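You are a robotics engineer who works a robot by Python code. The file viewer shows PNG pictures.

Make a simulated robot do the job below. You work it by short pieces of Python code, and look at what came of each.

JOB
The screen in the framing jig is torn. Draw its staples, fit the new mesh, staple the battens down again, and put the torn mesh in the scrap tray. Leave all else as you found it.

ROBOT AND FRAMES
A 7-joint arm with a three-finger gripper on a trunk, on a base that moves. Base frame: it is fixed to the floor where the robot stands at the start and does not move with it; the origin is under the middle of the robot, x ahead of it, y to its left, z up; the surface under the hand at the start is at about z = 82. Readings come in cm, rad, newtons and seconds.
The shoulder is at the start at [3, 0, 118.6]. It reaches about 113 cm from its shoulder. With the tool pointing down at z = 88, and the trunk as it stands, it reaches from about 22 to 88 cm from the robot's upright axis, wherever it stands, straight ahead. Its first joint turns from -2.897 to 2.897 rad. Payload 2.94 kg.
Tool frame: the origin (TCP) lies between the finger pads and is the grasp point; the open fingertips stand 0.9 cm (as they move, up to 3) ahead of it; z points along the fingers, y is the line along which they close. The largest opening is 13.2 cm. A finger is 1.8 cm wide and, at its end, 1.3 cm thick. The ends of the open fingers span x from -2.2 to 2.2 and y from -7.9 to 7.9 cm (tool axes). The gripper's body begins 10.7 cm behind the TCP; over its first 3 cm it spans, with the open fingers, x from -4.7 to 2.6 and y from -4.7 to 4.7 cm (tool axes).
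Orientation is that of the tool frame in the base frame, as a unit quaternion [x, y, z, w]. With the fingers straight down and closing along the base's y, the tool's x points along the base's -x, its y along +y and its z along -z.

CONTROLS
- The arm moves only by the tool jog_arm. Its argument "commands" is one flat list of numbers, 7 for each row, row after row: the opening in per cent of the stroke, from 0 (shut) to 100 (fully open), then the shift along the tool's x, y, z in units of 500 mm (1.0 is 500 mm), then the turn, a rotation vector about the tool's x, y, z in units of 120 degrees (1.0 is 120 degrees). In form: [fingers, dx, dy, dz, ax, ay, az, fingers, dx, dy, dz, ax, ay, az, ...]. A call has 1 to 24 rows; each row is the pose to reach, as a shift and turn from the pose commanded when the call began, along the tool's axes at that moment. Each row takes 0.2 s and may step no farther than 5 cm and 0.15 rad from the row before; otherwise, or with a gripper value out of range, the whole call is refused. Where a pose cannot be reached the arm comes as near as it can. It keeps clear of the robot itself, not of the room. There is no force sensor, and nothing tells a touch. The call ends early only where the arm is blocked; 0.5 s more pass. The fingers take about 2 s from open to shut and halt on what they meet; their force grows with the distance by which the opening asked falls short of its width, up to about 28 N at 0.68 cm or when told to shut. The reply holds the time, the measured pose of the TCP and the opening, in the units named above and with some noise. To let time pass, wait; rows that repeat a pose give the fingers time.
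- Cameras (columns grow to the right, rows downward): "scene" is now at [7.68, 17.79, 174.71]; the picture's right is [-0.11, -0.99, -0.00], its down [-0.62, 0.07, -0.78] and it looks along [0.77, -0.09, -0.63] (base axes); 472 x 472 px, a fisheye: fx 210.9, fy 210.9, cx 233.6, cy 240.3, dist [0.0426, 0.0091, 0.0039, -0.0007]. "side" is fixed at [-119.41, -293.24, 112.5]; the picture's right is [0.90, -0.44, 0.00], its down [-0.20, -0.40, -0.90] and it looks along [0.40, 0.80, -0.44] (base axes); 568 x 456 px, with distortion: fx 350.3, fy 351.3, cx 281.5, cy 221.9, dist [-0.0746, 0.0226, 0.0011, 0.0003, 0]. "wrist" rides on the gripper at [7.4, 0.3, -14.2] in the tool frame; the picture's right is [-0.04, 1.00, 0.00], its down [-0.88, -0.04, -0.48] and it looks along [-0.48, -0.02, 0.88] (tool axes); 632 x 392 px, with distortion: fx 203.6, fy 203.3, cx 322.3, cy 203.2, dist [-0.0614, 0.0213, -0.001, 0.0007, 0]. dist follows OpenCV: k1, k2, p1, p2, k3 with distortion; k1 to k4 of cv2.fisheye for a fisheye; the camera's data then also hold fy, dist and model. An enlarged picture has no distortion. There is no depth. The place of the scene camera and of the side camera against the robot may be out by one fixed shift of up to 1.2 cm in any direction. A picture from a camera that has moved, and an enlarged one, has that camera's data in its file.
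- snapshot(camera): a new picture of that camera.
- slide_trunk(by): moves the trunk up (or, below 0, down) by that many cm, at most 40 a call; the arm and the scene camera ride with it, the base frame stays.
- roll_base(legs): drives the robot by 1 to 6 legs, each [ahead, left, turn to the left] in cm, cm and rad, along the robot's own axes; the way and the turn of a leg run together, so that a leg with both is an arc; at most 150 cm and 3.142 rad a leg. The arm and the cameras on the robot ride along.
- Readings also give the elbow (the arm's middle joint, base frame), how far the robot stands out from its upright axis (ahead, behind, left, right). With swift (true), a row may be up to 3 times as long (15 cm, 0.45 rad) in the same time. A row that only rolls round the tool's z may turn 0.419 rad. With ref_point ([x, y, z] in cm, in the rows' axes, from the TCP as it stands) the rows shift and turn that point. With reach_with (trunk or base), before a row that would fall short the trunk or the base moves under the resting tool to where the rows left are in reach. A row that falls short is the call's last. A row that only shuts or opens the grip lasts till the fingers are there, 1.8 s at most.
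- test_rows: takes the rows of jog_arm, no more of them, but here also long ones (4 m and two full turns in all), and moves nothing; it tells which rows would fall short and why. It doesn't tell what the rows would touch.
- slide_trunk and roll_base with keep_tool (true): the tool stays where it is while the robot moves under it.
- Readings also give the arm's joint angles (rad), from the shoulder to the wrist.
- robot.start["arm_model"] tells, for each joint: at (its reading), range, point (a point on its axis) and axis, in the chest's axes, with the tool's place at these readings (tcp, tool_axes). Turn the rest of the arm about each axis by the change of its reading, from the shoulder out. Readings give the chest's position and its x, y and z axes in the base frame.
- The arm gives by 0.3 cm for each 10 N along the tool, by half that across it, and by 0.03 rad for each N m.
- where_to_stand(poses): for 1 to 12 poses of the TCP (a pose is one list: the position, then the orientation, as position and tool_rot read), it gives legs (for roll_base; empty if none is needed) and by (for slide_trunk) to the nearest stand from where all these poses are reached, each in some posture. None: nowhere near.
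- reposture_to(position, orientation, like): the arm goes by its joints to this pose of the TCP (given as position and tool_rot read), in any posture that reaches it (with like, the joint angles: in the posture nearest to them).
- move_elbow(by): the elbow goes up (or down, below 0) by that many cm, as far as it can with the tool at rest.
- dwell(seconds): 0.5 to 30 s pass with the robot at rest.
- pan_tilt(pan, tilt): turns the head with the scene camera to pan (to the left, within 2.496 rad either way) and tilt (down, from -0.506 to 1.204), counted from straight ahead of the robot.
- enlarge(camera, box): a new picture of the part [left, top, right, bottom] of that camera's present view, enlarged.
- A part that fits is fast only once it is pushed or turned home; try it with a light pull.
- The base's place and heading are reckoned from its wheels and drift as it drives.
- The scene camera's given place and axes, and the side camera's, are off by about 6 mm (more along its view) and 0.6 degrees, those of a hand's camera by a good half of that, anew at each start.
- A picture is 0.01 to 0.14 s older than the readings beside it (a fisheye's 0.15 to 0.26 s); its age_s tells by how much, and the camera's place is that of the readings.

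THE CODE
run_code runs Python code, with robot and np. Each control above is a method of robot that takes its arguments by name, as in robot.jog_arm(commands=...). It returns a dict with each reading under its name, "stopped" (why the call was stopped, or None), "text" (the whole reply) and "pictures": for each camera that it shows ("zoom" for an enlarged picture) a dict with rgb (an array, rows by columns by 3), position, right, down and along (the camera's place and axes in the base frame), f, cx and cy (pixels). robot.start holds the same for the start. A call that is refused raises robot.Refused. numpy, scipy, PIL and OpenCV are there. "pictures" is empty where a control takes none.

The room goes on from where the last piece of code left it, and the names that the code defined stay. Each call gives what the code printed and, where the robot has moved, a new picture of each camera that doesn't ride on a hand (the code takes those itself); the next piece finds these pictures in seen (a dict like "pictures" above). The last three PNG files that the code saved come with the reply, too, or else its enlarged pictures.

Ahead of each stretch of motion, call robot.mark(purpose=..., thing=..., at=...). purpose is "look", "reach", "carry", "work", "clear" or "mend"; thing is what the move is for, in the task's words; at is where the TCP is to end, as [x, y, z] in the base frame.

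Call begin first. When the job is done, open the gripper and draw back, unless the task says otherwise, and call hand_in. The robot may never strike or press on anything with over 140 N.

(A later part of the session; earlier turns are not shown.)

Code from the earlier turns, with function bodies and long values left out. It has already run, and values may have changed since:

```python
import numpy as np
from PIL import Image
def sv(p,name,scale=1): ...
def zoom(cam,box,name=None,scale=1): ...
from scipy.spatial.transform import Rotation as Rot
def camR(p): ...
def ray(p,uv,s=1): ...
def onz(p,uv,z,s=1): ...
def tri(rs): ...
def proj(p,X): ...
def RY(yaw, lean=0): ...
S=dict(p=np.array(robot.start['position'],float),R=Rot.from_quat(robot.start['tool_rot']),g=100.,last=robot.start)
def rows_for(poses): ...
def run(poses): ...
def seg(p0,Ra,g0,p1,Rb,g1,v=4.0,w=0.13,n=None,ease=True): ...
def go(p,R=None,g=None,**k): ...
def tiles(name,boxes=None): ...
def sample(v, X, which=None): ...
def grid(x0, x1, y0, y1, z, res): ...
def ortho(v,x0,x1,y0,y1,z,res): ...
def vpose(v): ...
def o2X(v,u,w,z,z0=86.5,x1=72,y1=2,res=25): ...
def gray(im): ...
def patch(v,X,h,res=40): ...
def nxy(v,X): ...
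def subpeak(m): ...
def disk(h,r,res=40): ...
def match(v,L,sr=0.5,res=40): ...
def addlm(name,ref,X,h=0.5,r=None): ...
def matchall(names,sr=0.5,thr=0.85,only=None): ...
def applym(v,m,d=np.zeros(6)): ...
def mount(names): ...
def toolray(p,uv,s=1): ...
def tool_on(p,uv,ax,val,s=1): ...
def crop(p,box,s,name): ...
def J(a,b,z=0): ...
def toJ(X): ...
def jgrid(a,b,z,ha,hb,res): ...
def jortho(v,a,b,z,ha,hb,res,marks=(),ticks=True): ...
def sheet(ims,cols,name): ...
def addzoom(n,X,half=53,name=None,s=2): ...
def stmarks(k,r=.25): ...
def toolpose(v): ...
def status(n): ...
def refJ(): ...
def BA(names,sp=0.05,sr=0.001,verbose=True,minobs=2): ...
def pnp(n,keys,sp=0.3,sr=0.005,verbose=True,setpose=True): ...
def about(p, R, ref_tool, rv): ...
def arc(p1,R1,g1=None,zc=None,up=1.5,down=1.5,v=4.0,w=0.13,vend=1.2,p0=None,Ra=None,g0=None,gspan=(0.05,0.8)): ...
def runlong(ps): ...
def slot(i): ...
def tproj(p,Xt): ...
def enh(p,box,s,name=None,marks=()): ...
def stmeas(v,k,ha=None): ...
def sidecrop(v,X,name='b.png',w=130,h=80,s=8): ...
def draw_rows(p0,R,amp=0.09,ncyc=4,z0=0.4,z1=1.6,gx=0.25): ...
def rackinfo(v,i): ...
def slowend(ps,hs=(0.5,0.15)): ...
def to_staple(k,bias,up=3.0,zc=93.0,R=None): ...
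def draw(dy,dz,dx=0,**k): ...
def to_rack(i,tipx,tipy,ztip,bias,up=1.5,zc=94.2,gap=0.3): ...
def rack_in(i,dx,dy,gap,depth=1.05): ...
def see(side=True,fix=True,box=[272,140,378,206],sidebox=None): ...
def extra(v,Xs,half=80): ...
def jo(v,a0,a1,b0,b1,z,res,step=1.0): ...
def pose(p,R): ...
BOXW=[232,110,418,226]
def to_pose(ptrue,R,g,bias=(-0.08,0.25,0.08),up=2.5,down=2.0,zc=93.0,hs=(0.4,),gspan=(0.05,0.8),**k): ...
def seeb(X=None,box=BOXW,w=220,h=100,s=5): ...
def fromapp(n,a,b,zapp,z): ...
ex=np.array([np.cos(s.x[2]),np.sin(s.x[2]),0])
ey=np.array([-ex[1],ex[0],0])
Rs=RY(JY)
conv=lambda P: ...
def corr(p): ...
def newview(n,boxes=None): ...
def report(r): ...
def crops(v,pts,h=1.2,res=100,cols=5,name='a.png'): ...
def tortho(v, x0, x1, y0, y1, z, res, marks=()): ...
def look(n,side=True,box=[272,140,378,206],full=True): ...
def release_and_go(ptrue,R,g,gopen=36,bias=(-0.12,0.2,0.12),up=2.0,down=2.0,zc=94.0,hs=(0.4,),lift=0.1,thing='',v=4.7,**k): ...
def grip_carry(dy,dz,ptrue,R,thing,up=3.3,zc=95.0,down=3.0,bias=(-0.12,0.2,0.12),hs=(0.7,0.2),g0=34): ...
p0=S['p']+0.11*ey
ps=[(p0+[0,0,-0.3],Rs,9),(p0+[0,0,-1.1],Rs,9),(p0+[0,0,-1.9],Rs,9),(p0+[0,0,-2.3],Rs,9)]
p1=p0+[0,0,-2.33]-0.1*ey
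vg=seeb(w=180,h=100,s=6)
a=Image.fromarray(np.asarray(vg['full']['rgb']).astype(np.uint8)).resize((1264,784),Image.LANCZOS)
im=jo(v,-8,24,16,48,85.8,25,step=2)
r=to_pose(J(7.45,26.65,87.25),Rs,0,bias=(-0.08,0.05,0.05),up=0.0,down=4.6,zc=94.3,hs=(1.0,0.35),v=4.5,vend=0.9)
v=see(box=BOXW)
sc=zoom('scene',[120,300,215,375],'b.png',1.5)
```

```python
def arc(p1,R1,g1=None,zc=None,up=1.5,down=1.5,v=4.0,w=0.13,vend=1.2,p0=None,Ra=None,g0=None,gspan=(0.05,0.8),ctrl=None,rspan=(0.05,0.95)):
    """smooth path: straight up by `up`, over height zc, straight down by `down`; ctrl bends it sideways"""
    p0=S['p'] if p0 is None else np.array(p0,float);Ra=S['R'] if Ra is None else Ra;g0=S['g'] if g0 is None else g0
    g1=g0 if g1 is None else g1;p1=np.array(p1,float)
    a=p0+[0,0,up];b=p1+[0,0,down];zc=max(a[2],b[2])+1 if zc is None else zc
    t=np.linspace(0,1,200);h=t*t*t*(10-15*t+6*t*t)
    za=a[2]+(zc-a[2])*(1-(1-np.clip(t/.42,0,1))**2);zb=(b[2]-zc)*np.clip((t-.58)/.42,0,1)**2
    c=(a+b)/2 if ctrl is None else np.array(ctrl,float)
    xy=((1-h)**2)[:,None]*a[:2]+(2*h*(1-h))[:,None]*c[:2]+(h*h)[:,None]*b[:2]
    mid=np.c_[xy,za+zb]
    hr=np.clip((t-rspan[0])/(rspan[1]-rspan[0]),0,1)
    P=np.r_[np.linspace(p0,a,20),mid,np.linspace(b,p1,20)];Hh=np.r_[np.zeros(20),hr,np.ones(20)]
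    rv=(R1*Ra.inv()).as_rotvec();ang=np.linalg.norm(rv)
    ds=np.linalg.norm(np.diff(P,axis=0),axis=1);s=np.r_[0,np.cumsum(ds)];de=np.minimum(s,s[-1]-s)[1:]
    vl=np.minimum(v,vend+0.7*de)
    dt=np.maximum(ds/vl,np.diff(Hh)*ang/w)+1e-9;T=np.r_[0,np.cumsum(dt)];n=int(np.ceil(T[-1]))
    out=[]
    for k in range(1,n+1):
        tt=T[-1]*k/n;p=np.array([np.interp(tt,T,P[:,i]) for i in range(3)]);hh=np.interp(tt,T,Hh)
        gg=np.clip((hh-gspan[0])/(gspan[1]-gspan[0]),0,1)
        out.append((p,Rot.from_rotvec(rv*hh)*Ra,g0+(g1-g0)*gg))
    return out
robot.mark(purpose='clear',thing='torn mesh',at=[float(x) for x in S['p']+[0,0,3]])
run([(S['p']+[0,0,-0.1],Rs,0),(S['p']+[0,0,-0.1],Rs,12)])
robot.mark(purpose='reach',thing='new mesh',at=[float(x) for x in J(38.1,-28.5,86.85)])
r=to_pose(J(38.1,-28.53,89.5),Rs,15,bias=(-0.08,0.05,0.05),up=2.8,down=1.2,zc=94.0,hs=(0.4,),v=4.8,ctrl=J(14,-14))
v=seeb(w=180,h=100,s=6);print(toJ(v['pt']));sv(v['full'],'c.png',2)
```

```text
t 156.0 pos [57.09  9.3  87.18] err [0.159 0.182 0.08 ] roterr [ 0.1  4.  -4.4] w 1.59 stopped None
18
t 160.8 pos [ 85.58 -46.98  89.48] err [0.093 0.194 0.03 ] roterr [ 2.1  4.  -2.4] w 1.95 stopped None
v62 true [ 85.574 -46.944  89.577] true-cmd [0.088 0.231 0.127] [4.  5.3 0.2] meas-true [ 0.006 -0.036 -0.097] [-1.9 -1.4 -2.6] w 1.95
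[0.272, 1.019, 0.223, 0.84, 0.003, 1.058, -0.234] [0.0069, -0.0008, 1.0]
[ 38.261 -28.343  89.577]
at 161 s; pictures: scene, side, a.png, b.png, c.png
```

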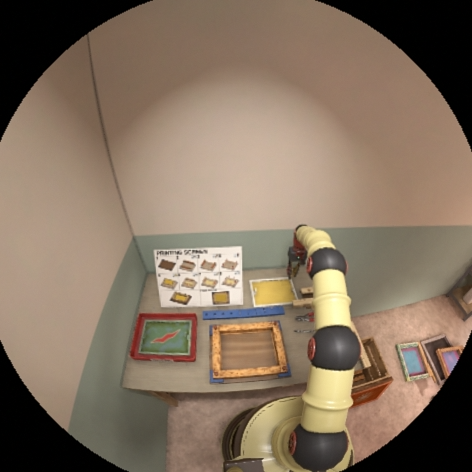

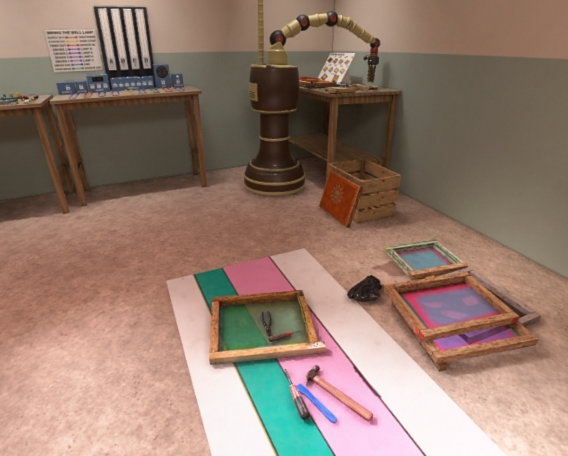

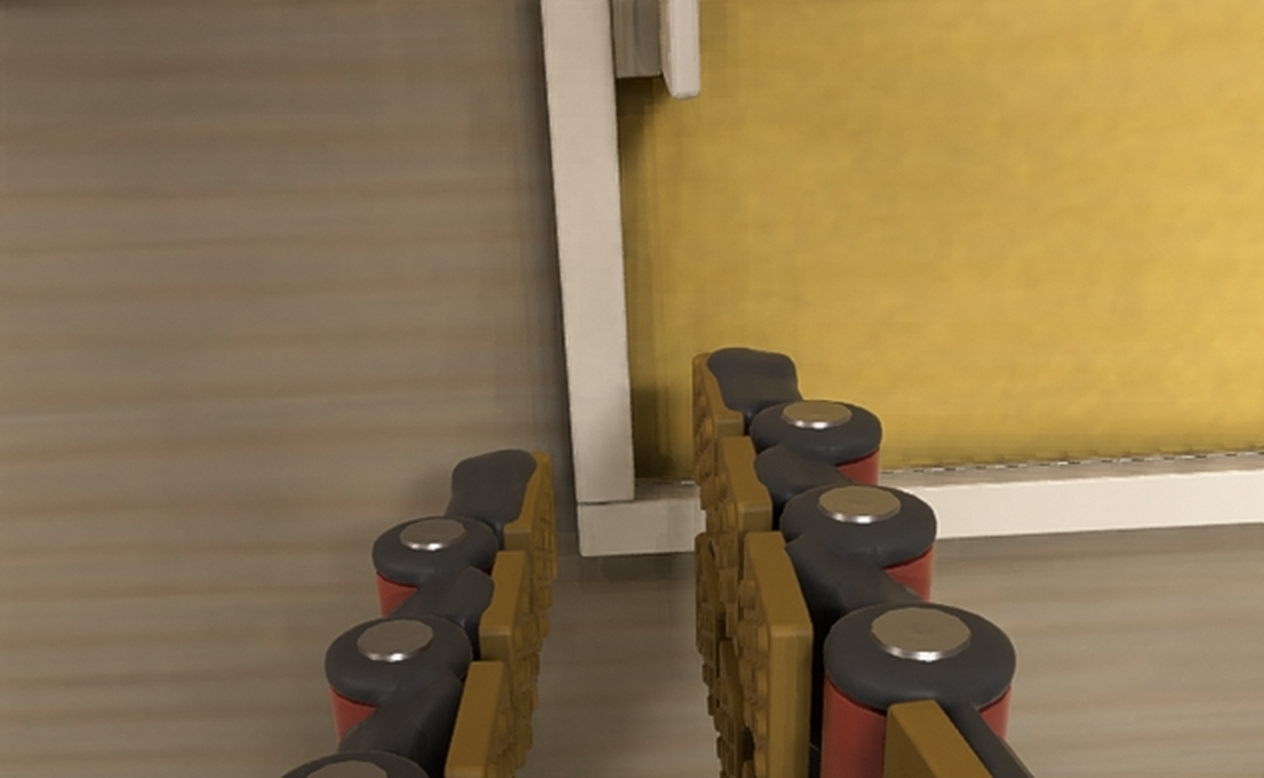

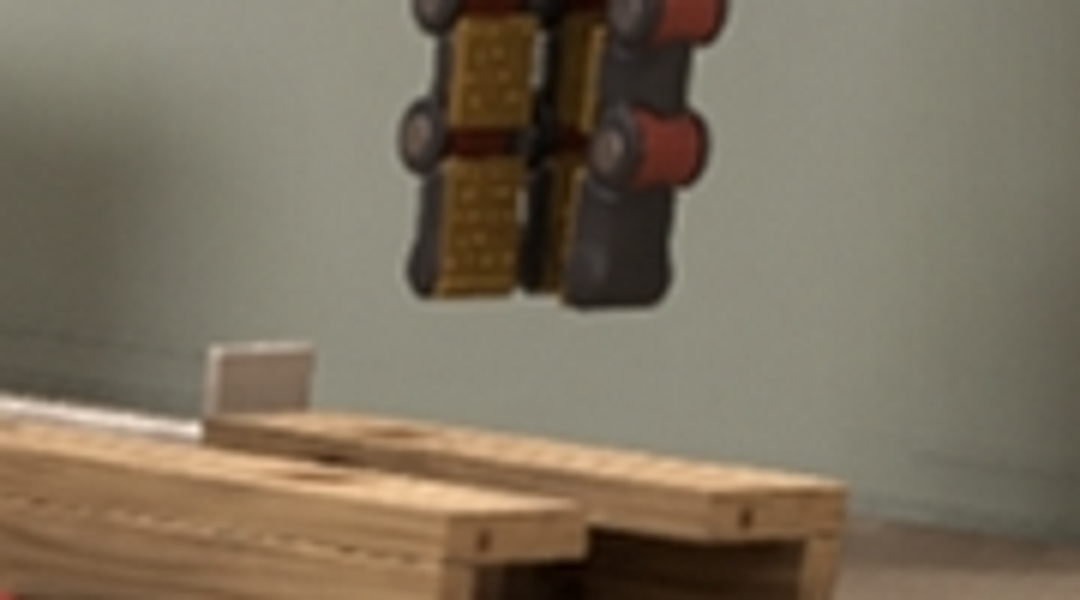

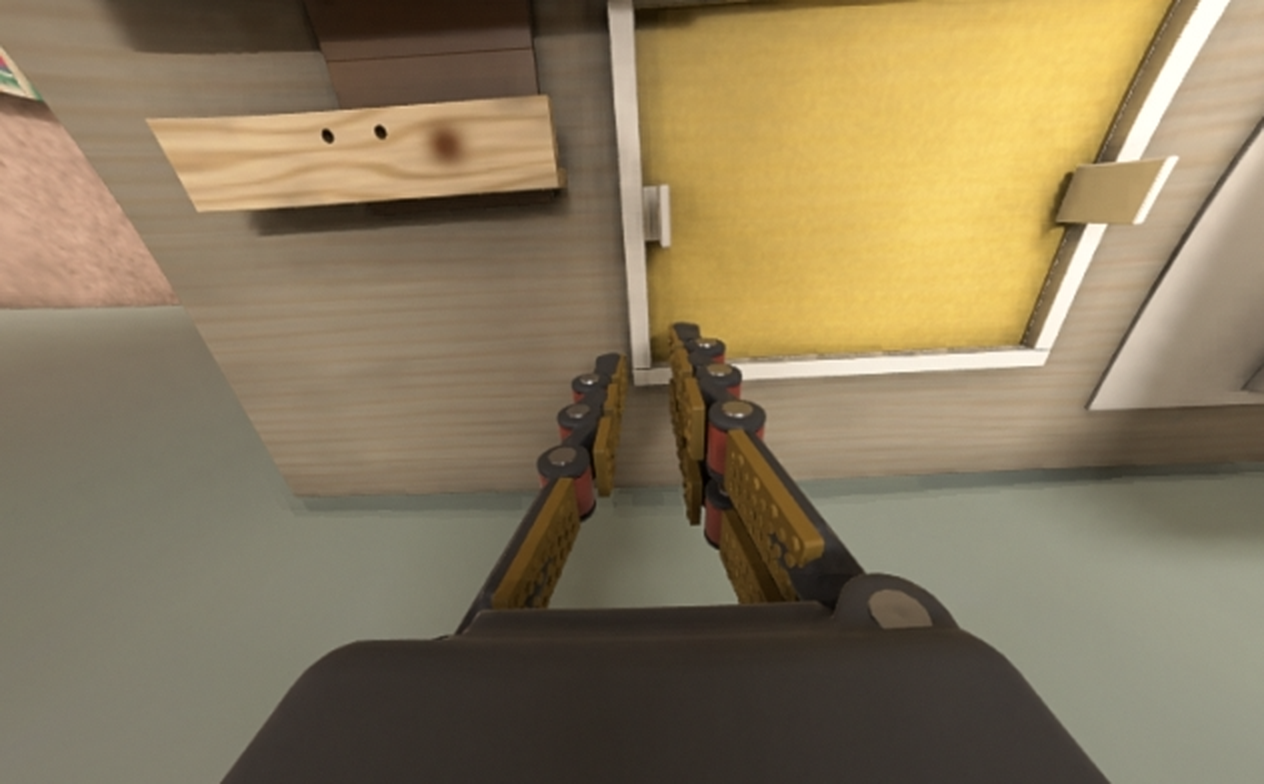

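```python
sc=zoom('scene',[195,255,335,345],'a.png',2.5)
im=jo(v,19,43,-34,-2,83.0,36,step=2);im.save('b.png')
ptab=addzoom(v['name'],J(31.6,-27.4,85.5),half=53,name='c.png',s=2)
```

```text
at 161 s; pictures: a.png, b.png, c.png
```

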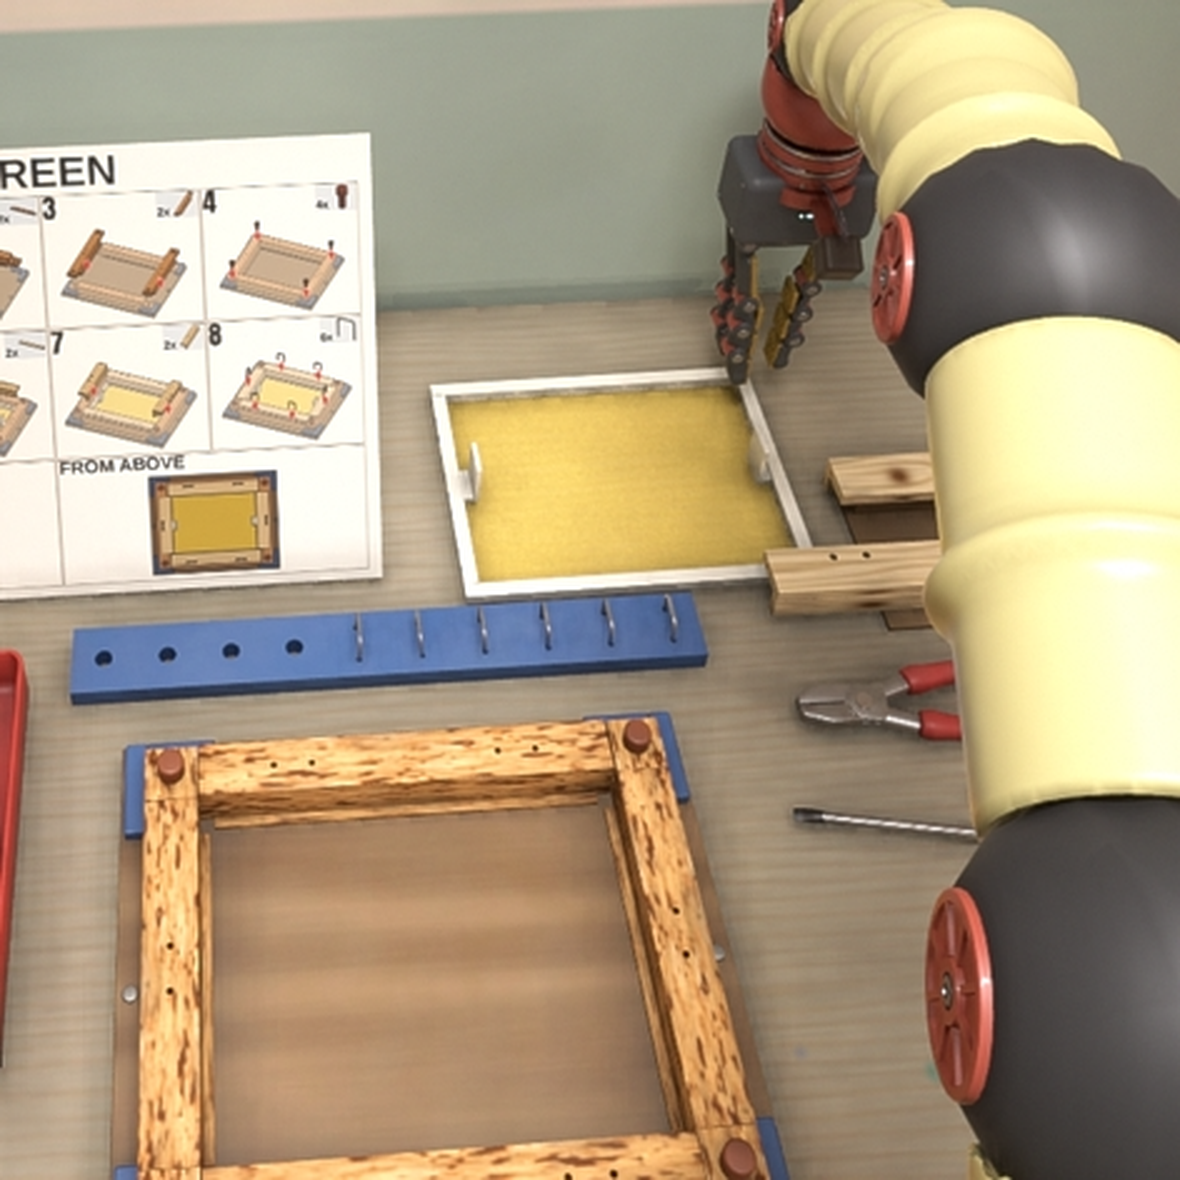

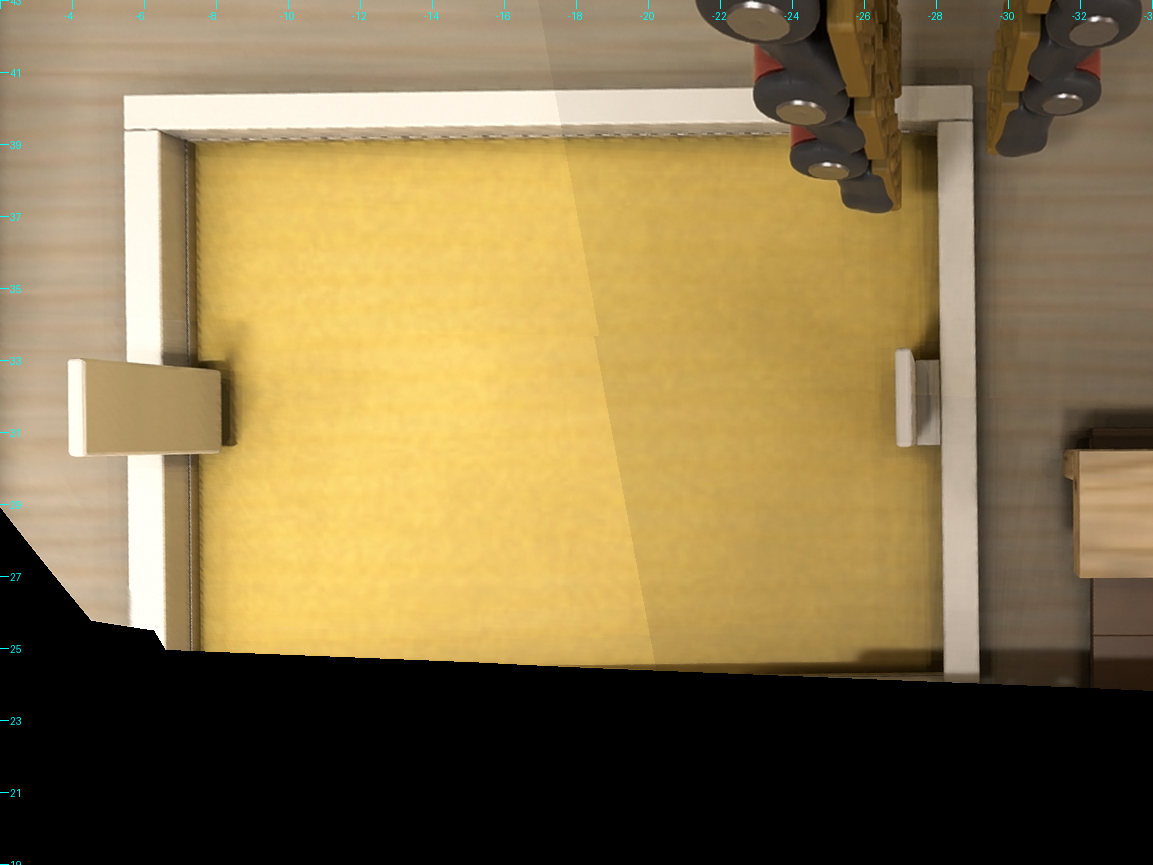

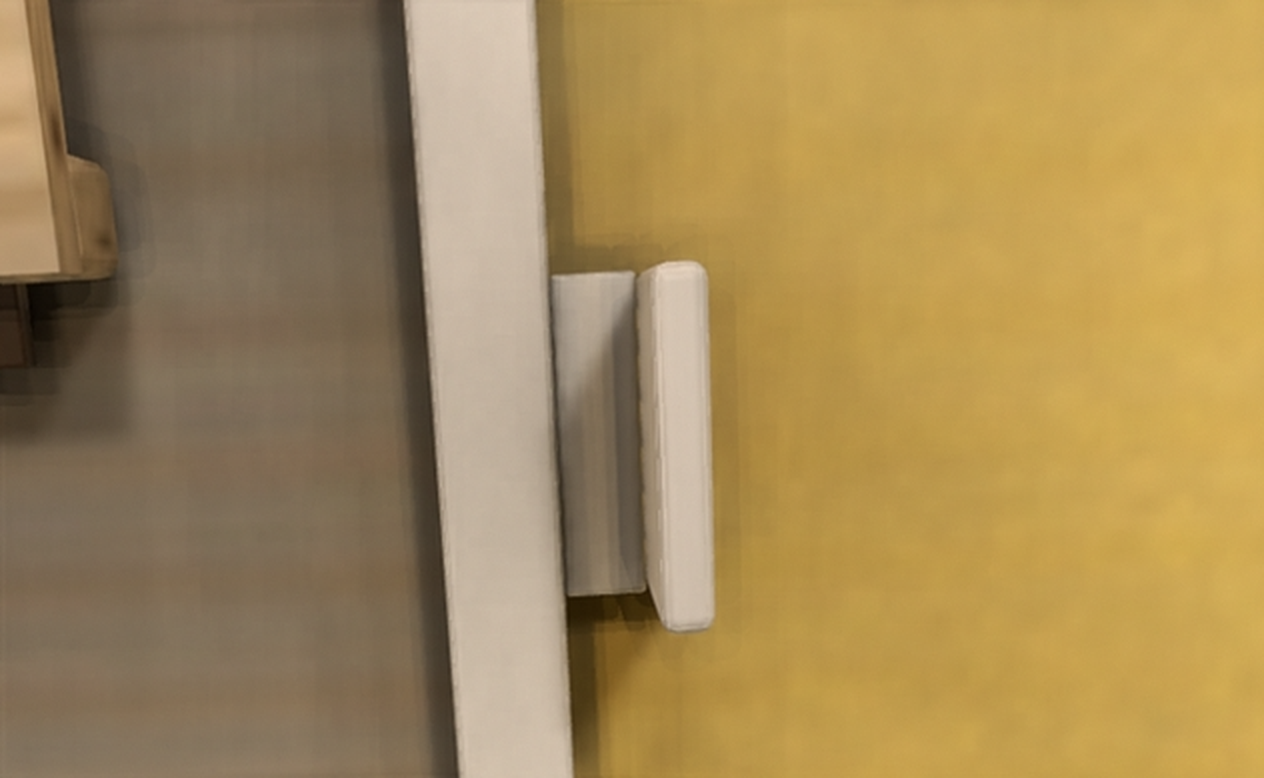

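```python
for z in (85.6,85.8,86.0):
    zt=v['pt'][2]-z
    P=[toJ(v['pt']+v['Rt'].apply(tool_on(ptab,uv,2,zt,2))) for uv in [(658,262),(707,262),(666,631),(715,631)]]
    print(z,np.round(P,2).tolist(),np.mean(P,0))
sc=zoom('scene',[275,285,315,315],'a.png',2)
print(sc['position'])
for nm,uv,z in []: pass
sidecrop(v,J(25,-28,83.5),'b.png',w=200,h=90,s=6)
```

```text
85.6 [[30.66, -27.37, 85.65], [30.67, -27.03, 85.65], [33.03, -27.36, 85.63], [33.04, -27.0, 85.63]] [ 31.849 -27.19   85.639]
85.8 [[30.66, -27.37, 85.85], [30.67, -27.04, 85.85], [33.01, -27.37, 85.83], [33.02, -27.01, 85.83]] [ 31.839 -27.2    85.839]
86.0 [[30.66, -27.38, 86.05], [30.68, -27.05, 86.05], [32.98, -27.38, 86.03], [33.0, -27.03, 86.03]] [ 31.83  -27.21   86.039]
[ 13.36  -7.96 174.69]
at 161 s; pictures: a.png, b.png
```

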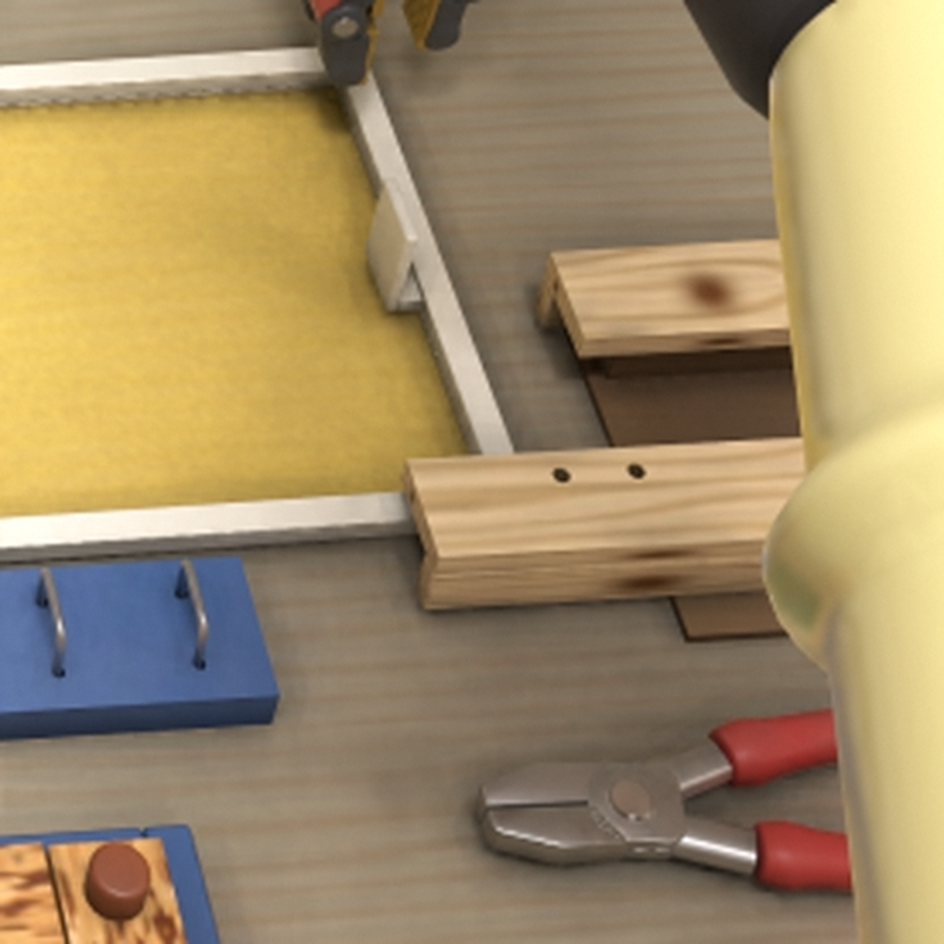

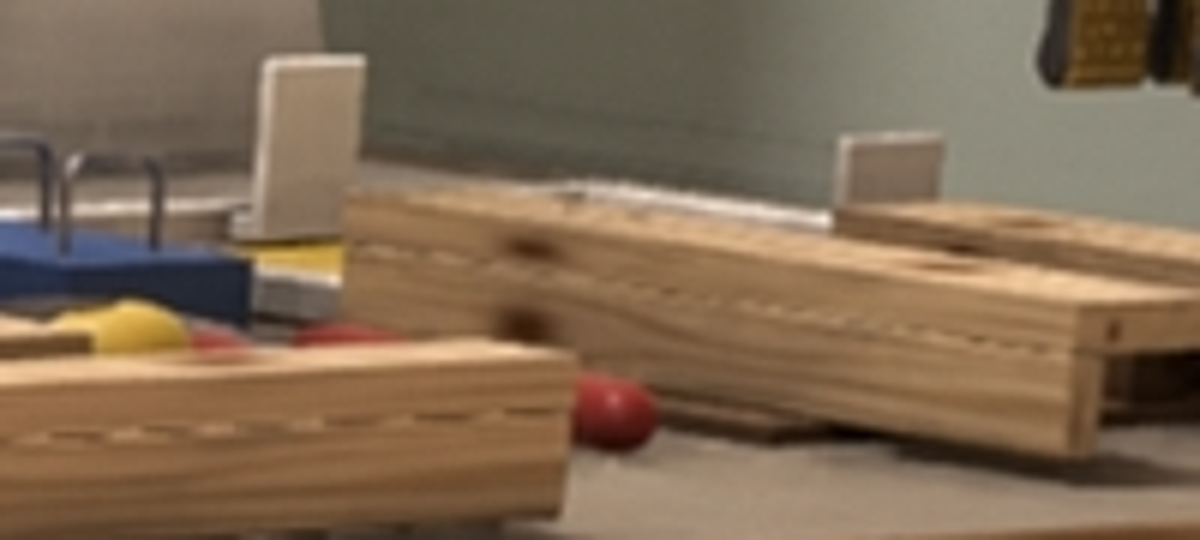

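```python
Rg=Rot.from_euler('z',0.6,degrees=True)*Rs
cur=toJ(v['pt']);d=np.array([31.84-0.05,-27.2-0.127+0.08,86.95])-cur;print(d)
def dJ(a,b,z): return a*ex+b*ey+np.array([0,0,z])
p0=S['p'].copy()
fr=[(0.2,0.3,0),(0.55,0.75,0),(0.86,1,0.06),(0.99,1,0.3),(1,1,0.72),(1,1,0.96),(1,1,1)]
ps=[(p0+dJ(d[0]*f[0],d[1]*f[1],d[2]*f[2]),Rg,15) for f in fr]
p1=ps[-1][0]
robot.mark(purpose='reach',thing='new mesh',at=[float(x) for x in p1])
r=run(ps+[(p1,Rg,0),(p1,Rg,0)])
vg2=seeb(w=180,h=100,s=6);print(toJ(vg2['pt']));sv(vg2['full'],'c.png',2)
```

```text
[-6.471  1.096 -2.627]
t 163.6 pos [ 79.05 -45.75  86.83] err [-0.012  0.086  0.007] roterr [ 2.1  4.  -2.9] w 0.39 stopped None
v63 true [ 79.096 -45.629  86.822] true-cmd [ 0.034  0.207 -0.001] [ 1.4  2.2 -0.5] meas-true [-0.046 -0.121  0.008] [ 0.6  1.7 -2.4] w 0.39
[0.278, 0.834, 0.363, 1.079, 0.0, 0.86, -0.246] [0.0065, -0.0007, 1.0]
[ 31.737 -27.273  86.822]
at 164 s; pictures: scene, side, a.png, b.png, c.png
```

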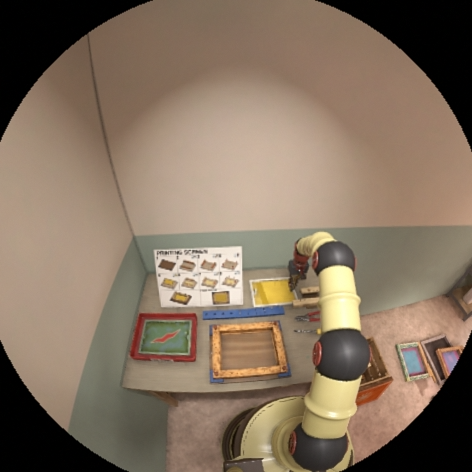

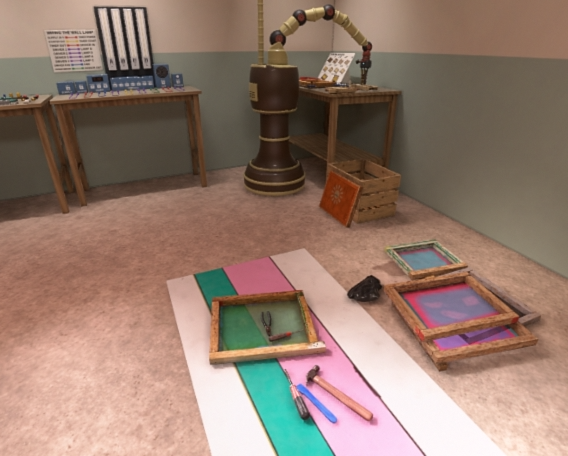

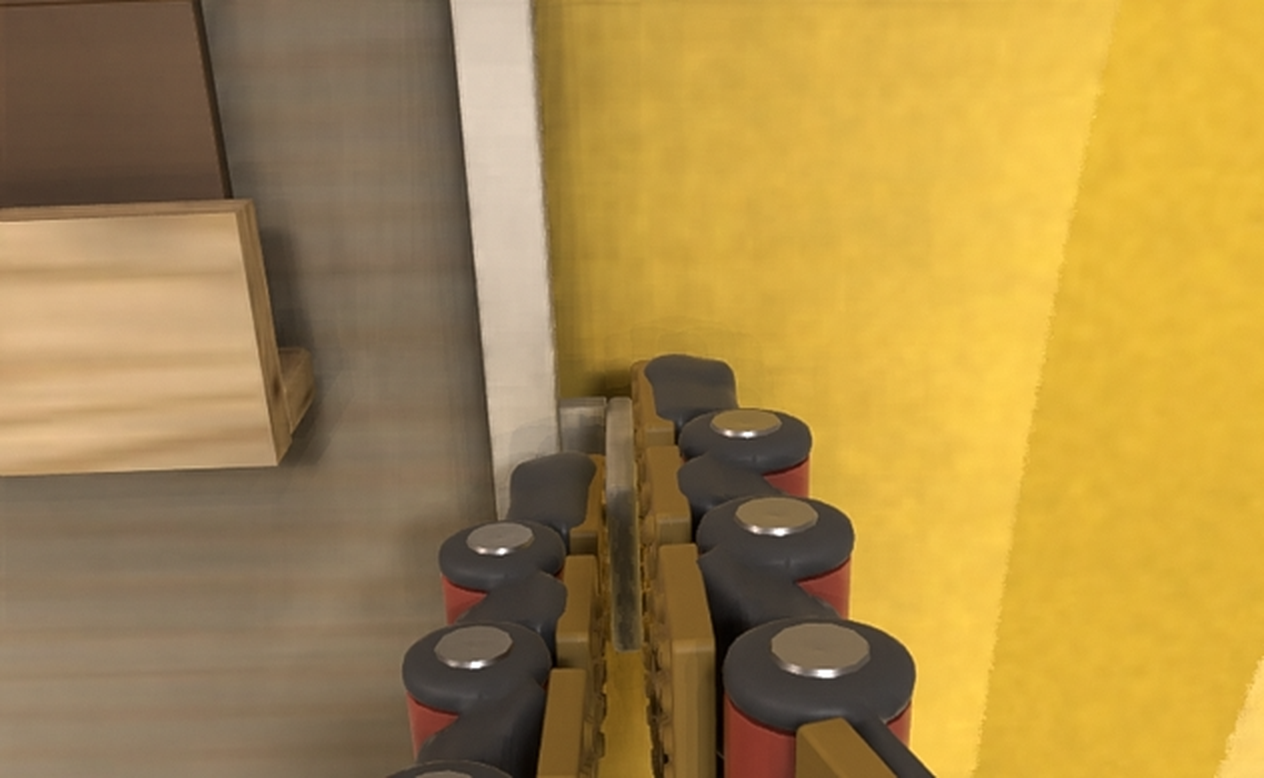

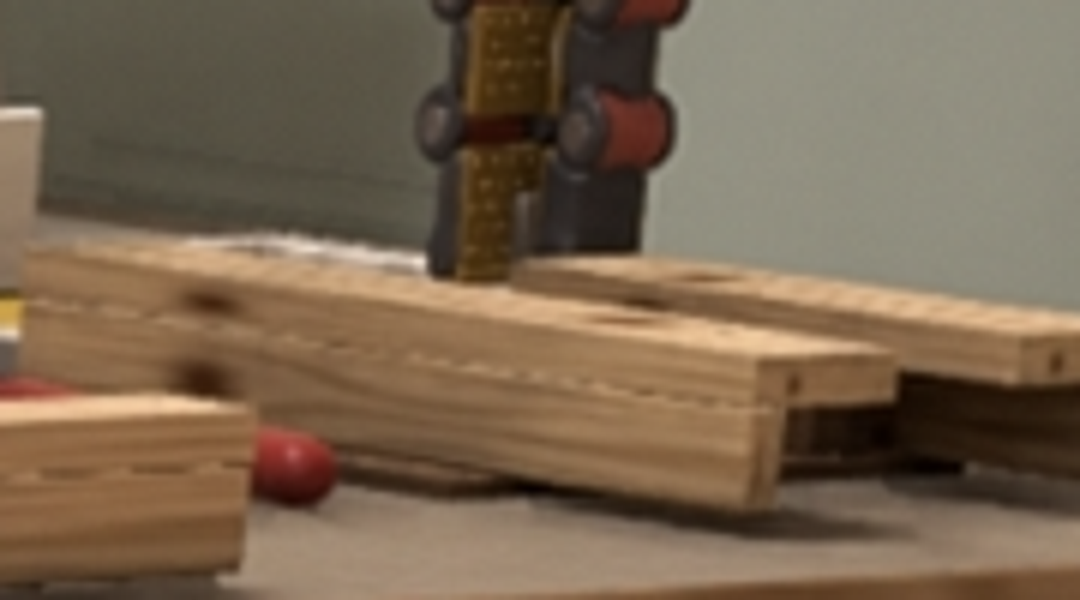

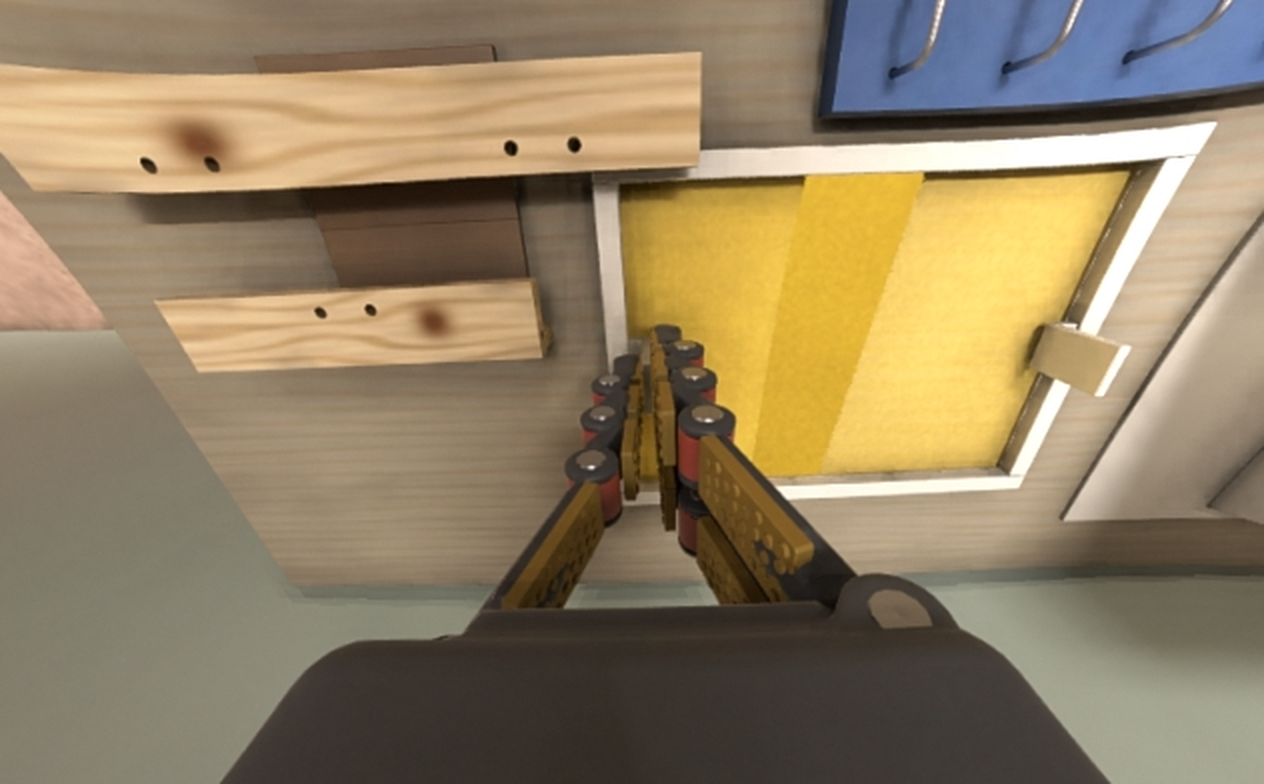

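```python
from scipy.interpolate import PchipInterpolator
def path(pts,R1,g1=None,v=4.5,w=0.13,v0=0.6,v1=0.5,rspan=(0.15,0.85),gspan=(0.15,0.8),acc=0.7):
    P=np.array([S['p']]+[np.array(p,float) for p in pts]);Ra=S['R'];g0=S['g'];g1=g0 if g1 is None else g1
    u=np.r_[0,np.cumsum(np.linalg.norm(np.diff(P,axis=0),axis=1))]
    Q=PchipInterpolator(u,P)(np.linspace(0,u[-1],600))
    ds=np.linalg.norm(np.diff(Q,axis=0),axis=1);s=np.r_[0,np.cumsum(ds)];f=s/s[-1]
    Hh=np.clip((f-rspan[0])/(rspan[1]-rspan[0]),0,1);G=np.clip((f-gspan[0])/(gspan[1]-gspan[0]),0,1)
    rv=(R1*Ra.inv()).as_rotvec()
    vl=np.minimum(v,np.minimum(v0+acc*s[1:],v1+acc*(s[-1]-s[1:])))
    dt=np.maximum(ds/vl,np.diff(Hh)*np.linalg.norm(rv)/w)+1e-9;T=np.r_[0,np.cumsum(dt)];n=int(np.ceil(T[-1]))
    out=[]
    for k in range(1,n+1):
        tt=T[-1]*k/n
        out.append((np.array([np.interp(tt,T,Q[:,i]) for i in range(3)]),Rot.from_rotvec(rv*np.interp(tt,T,Hh))*Ra,g0+(g1-g0)*np.interp(tt,T,G)))
    return out
p0=S['p'].copy();tgt=J(0.0,-10.14,91.9)-np.array([0.0,0.1,0.1])
ps=path([p0+dJ(1.3,0,0.6),p0+dJ(2.0,0,2.2),p0+dJ(1.2,0,5.0),J(27,-27.3,94.0),J(14,-25,94.4),J(4,-16.5,94.2),tgt+dJ(0.1,-0.2,1.5),tgt],Rs,0,v0=0.45,acc=0.55)
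print(len(ps))
for q in ps: print(np.round(toJ(q[0]),2))
robot.mark(purpose='carry',thing='new mesh',at=[float(x) for x in J(0,-10.14,87.95)])
r=runlong(ps)
v=seeb(X=J(0,0,87),w=400,h=170,s=3);print(toJ(v['pt']));sv(v['full'],'c.png',2)
```

```text
16
[ 32.3  -27.48  86.99]
[ 33.14 -27.48  87.57]
[ 33.7  -27.48  89.22]
[ 32.71 -27.48  92.05]
[ 28.77 -27.38  93.74]
[ 24.42 -27.09  94.14]
[ 20.08 -26.49  94.31]
[ 15.8  -25.55  94.39]
[ 11.76 -23.92  94.39]
[  8.32 -21.21  94.34]
[  5.3  -18.03  94.26]
[  2.63 -14.62  94.1 ]
[  1.01 -12.03  93.84]
[  0.15 -10.53  93.39]
[  0.02 -10.27  92.41]
[  0.   -10.24  91.8 ]
t 167.9 pos [ 48.08 -27.13  91.86] err [0.055 0.286 0.06 ] roterr [ 4.1  3.9 -0.4] w 0.39 stopped None
v64 pnp d [-0.102  0.04   0.008] [ 1.735 -0.276 -0.969] n 8 rms 0.1
v64 true [ 47.965 -27.187  91.883] true-cmd [-0.059  0.229  0.083] [ 4.1  3.  -0.4] meas-true [ 0.115  0.057 -0.023] [ 0.   0.9 -0. ] w 0.39
[0.042, 0.04, 0.688, 1.991, 0.009, 0.421, -0.01] [0.0037, 0.0008, 1.0]
[ -0.064 -10.013  91.883]
at 168 s; pictures: scene, side, a.png, b.png, c.png
```

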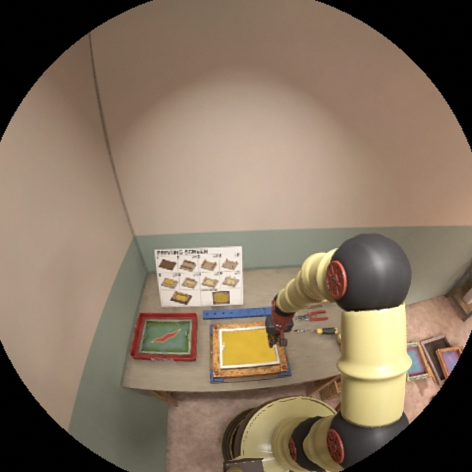

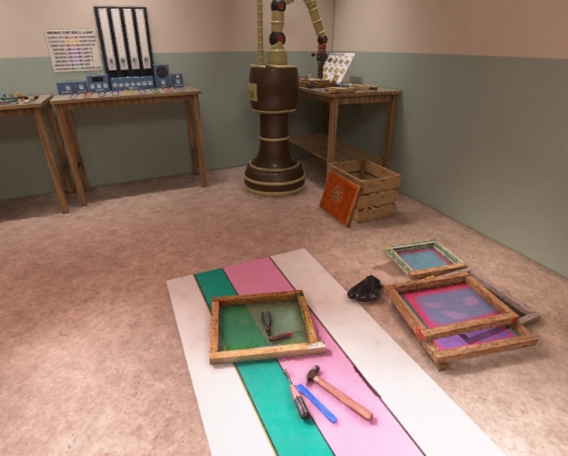

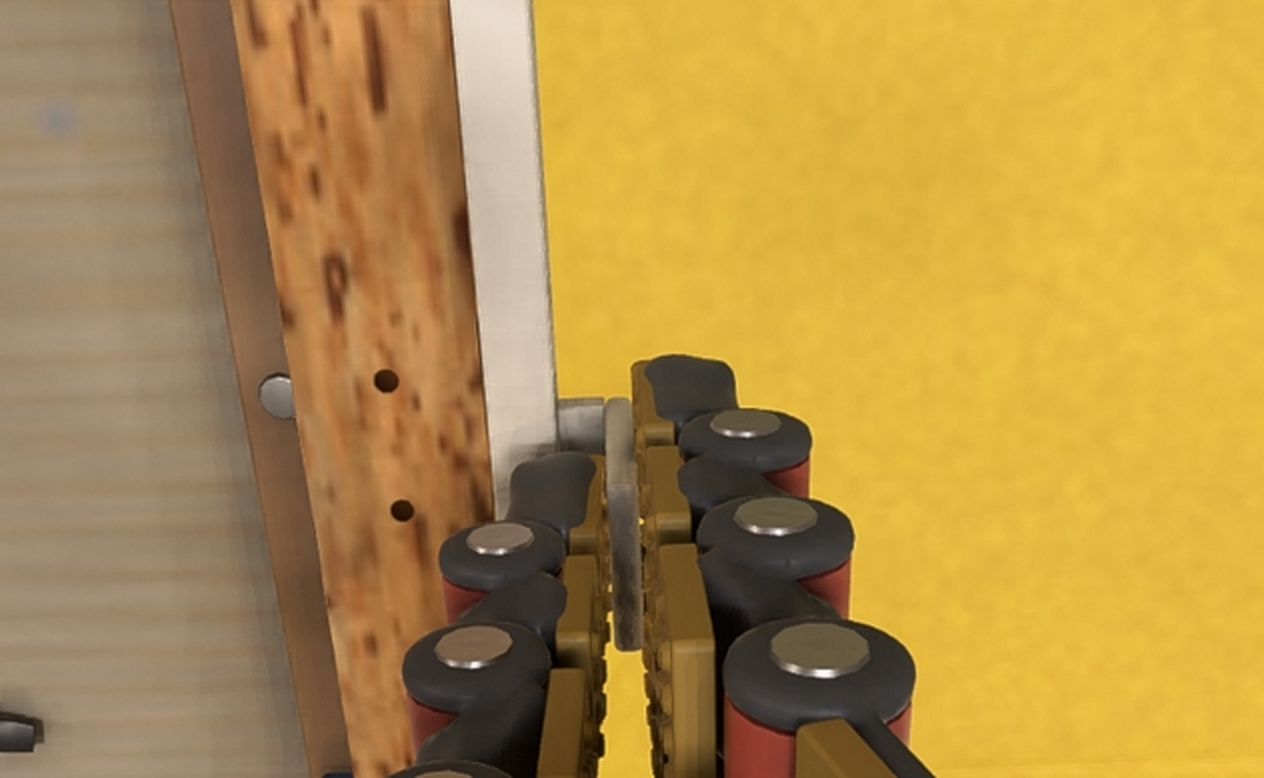

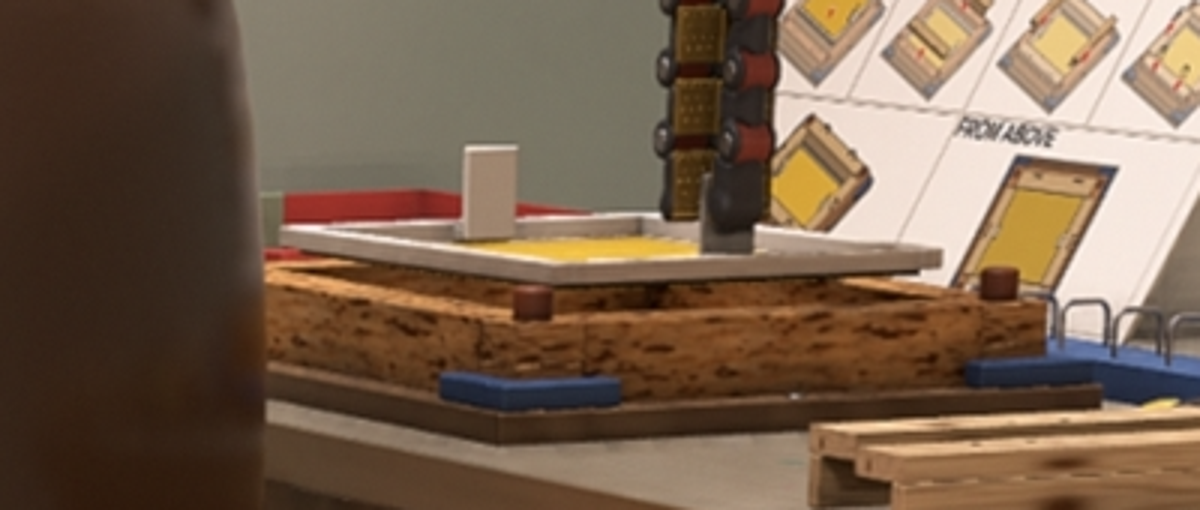

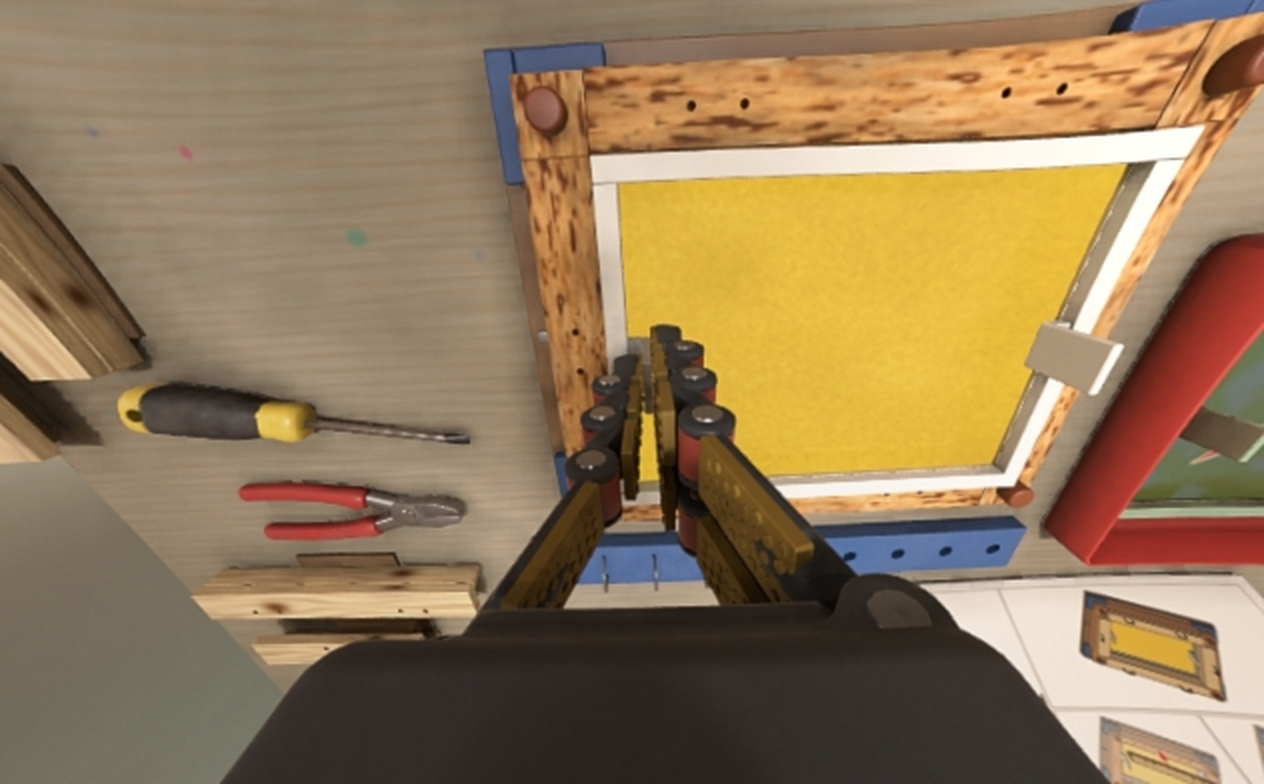

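```python
n=v['name']
cz={}
for k,X in {'NR':J(-8.8,-11.7,88),'NL':J(-8.8,11.9,87.6),'FL':J(8.8,11.9,87.6)}.items():
    cz[k]=addzoom(n,X,half=53)
extra(v,[J(-10.5,6.5,86.06),J(-10.5,-6.5,86.06)],half=53)
ims=[]
for (a,b,z) in [(-8.8,-11.8,88.0),(-8.8,11.8,87.6),(8.8,11.8,87.6)]:
    ims.append(jo(v,a-2,a+2,b-2,b+2,z,100,step=0.5))
for (a,b,z) in [(-10.5,-6.5,86.06),(-10.5,6.5,86.06),(0,-13.5,86.06)]:
    ims.append(jo(v,a-2,a+2,b-2,b+2,z,100,step=0.5))
sheet(ims,3,'a.png')
```

```text
at 168 s; pictures: a.png
```

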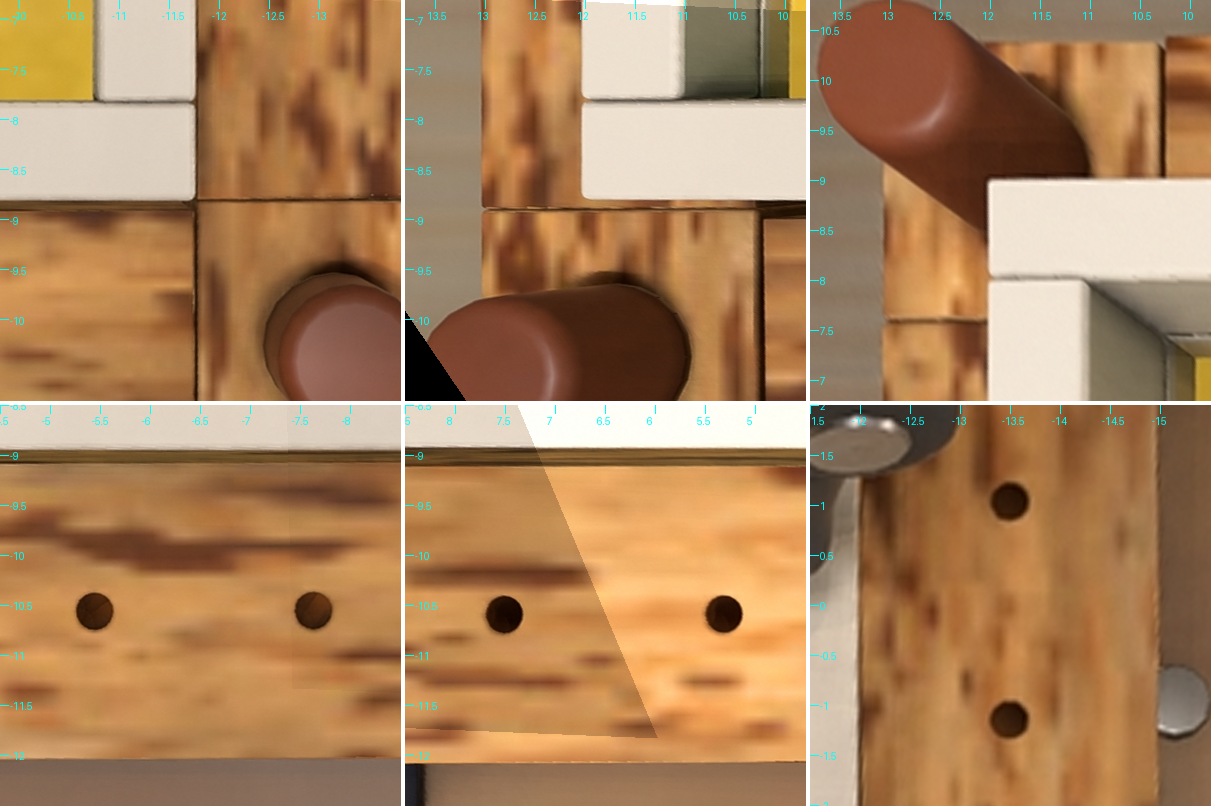

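```python
Rm=Rot.from_euler('z',0.15,degrees=True)*Rs
p0=S['p']+dJ(-0.05,0,0)
r=run([(p0+[0,0,-h],Rm,0) for h in (0.25,0.6,1.0,1.4)])
v=seeb(X=J(0,0,87),w=400,h=170,s=3);print(toJ(v['pt']));sv(v['full'],'c.png',2)
```

```text
t 169.2 pos [ 47.95 -27.21  90.48] err [-0.025  0.204  0.08 ] roterr [ 2.1  4.  -3. ] w 0.39 stopped None
v65 pnp d [-0.037 -0.087  0.087] [ 1.779 -0.098 -0.544] n 8 rms 0.2
v65 true [ 47.806 -27.227  90.469] true-cmd [-0.168  0.187  0.069] [ 3.8  1.9 -3. ] meas-true [0.144 0.017 0.011] [-1.8  2.1 -0. ] w 0.39
[0.042, 0.063, 0.707, 1.983, 0.007, 0.389, -0.009] [0.0036, 0.0008, 1.0]
[ -0.221 -10.059  90.469]
at 169 s; pictures: scene, side, a.png, b.png, c.png
```

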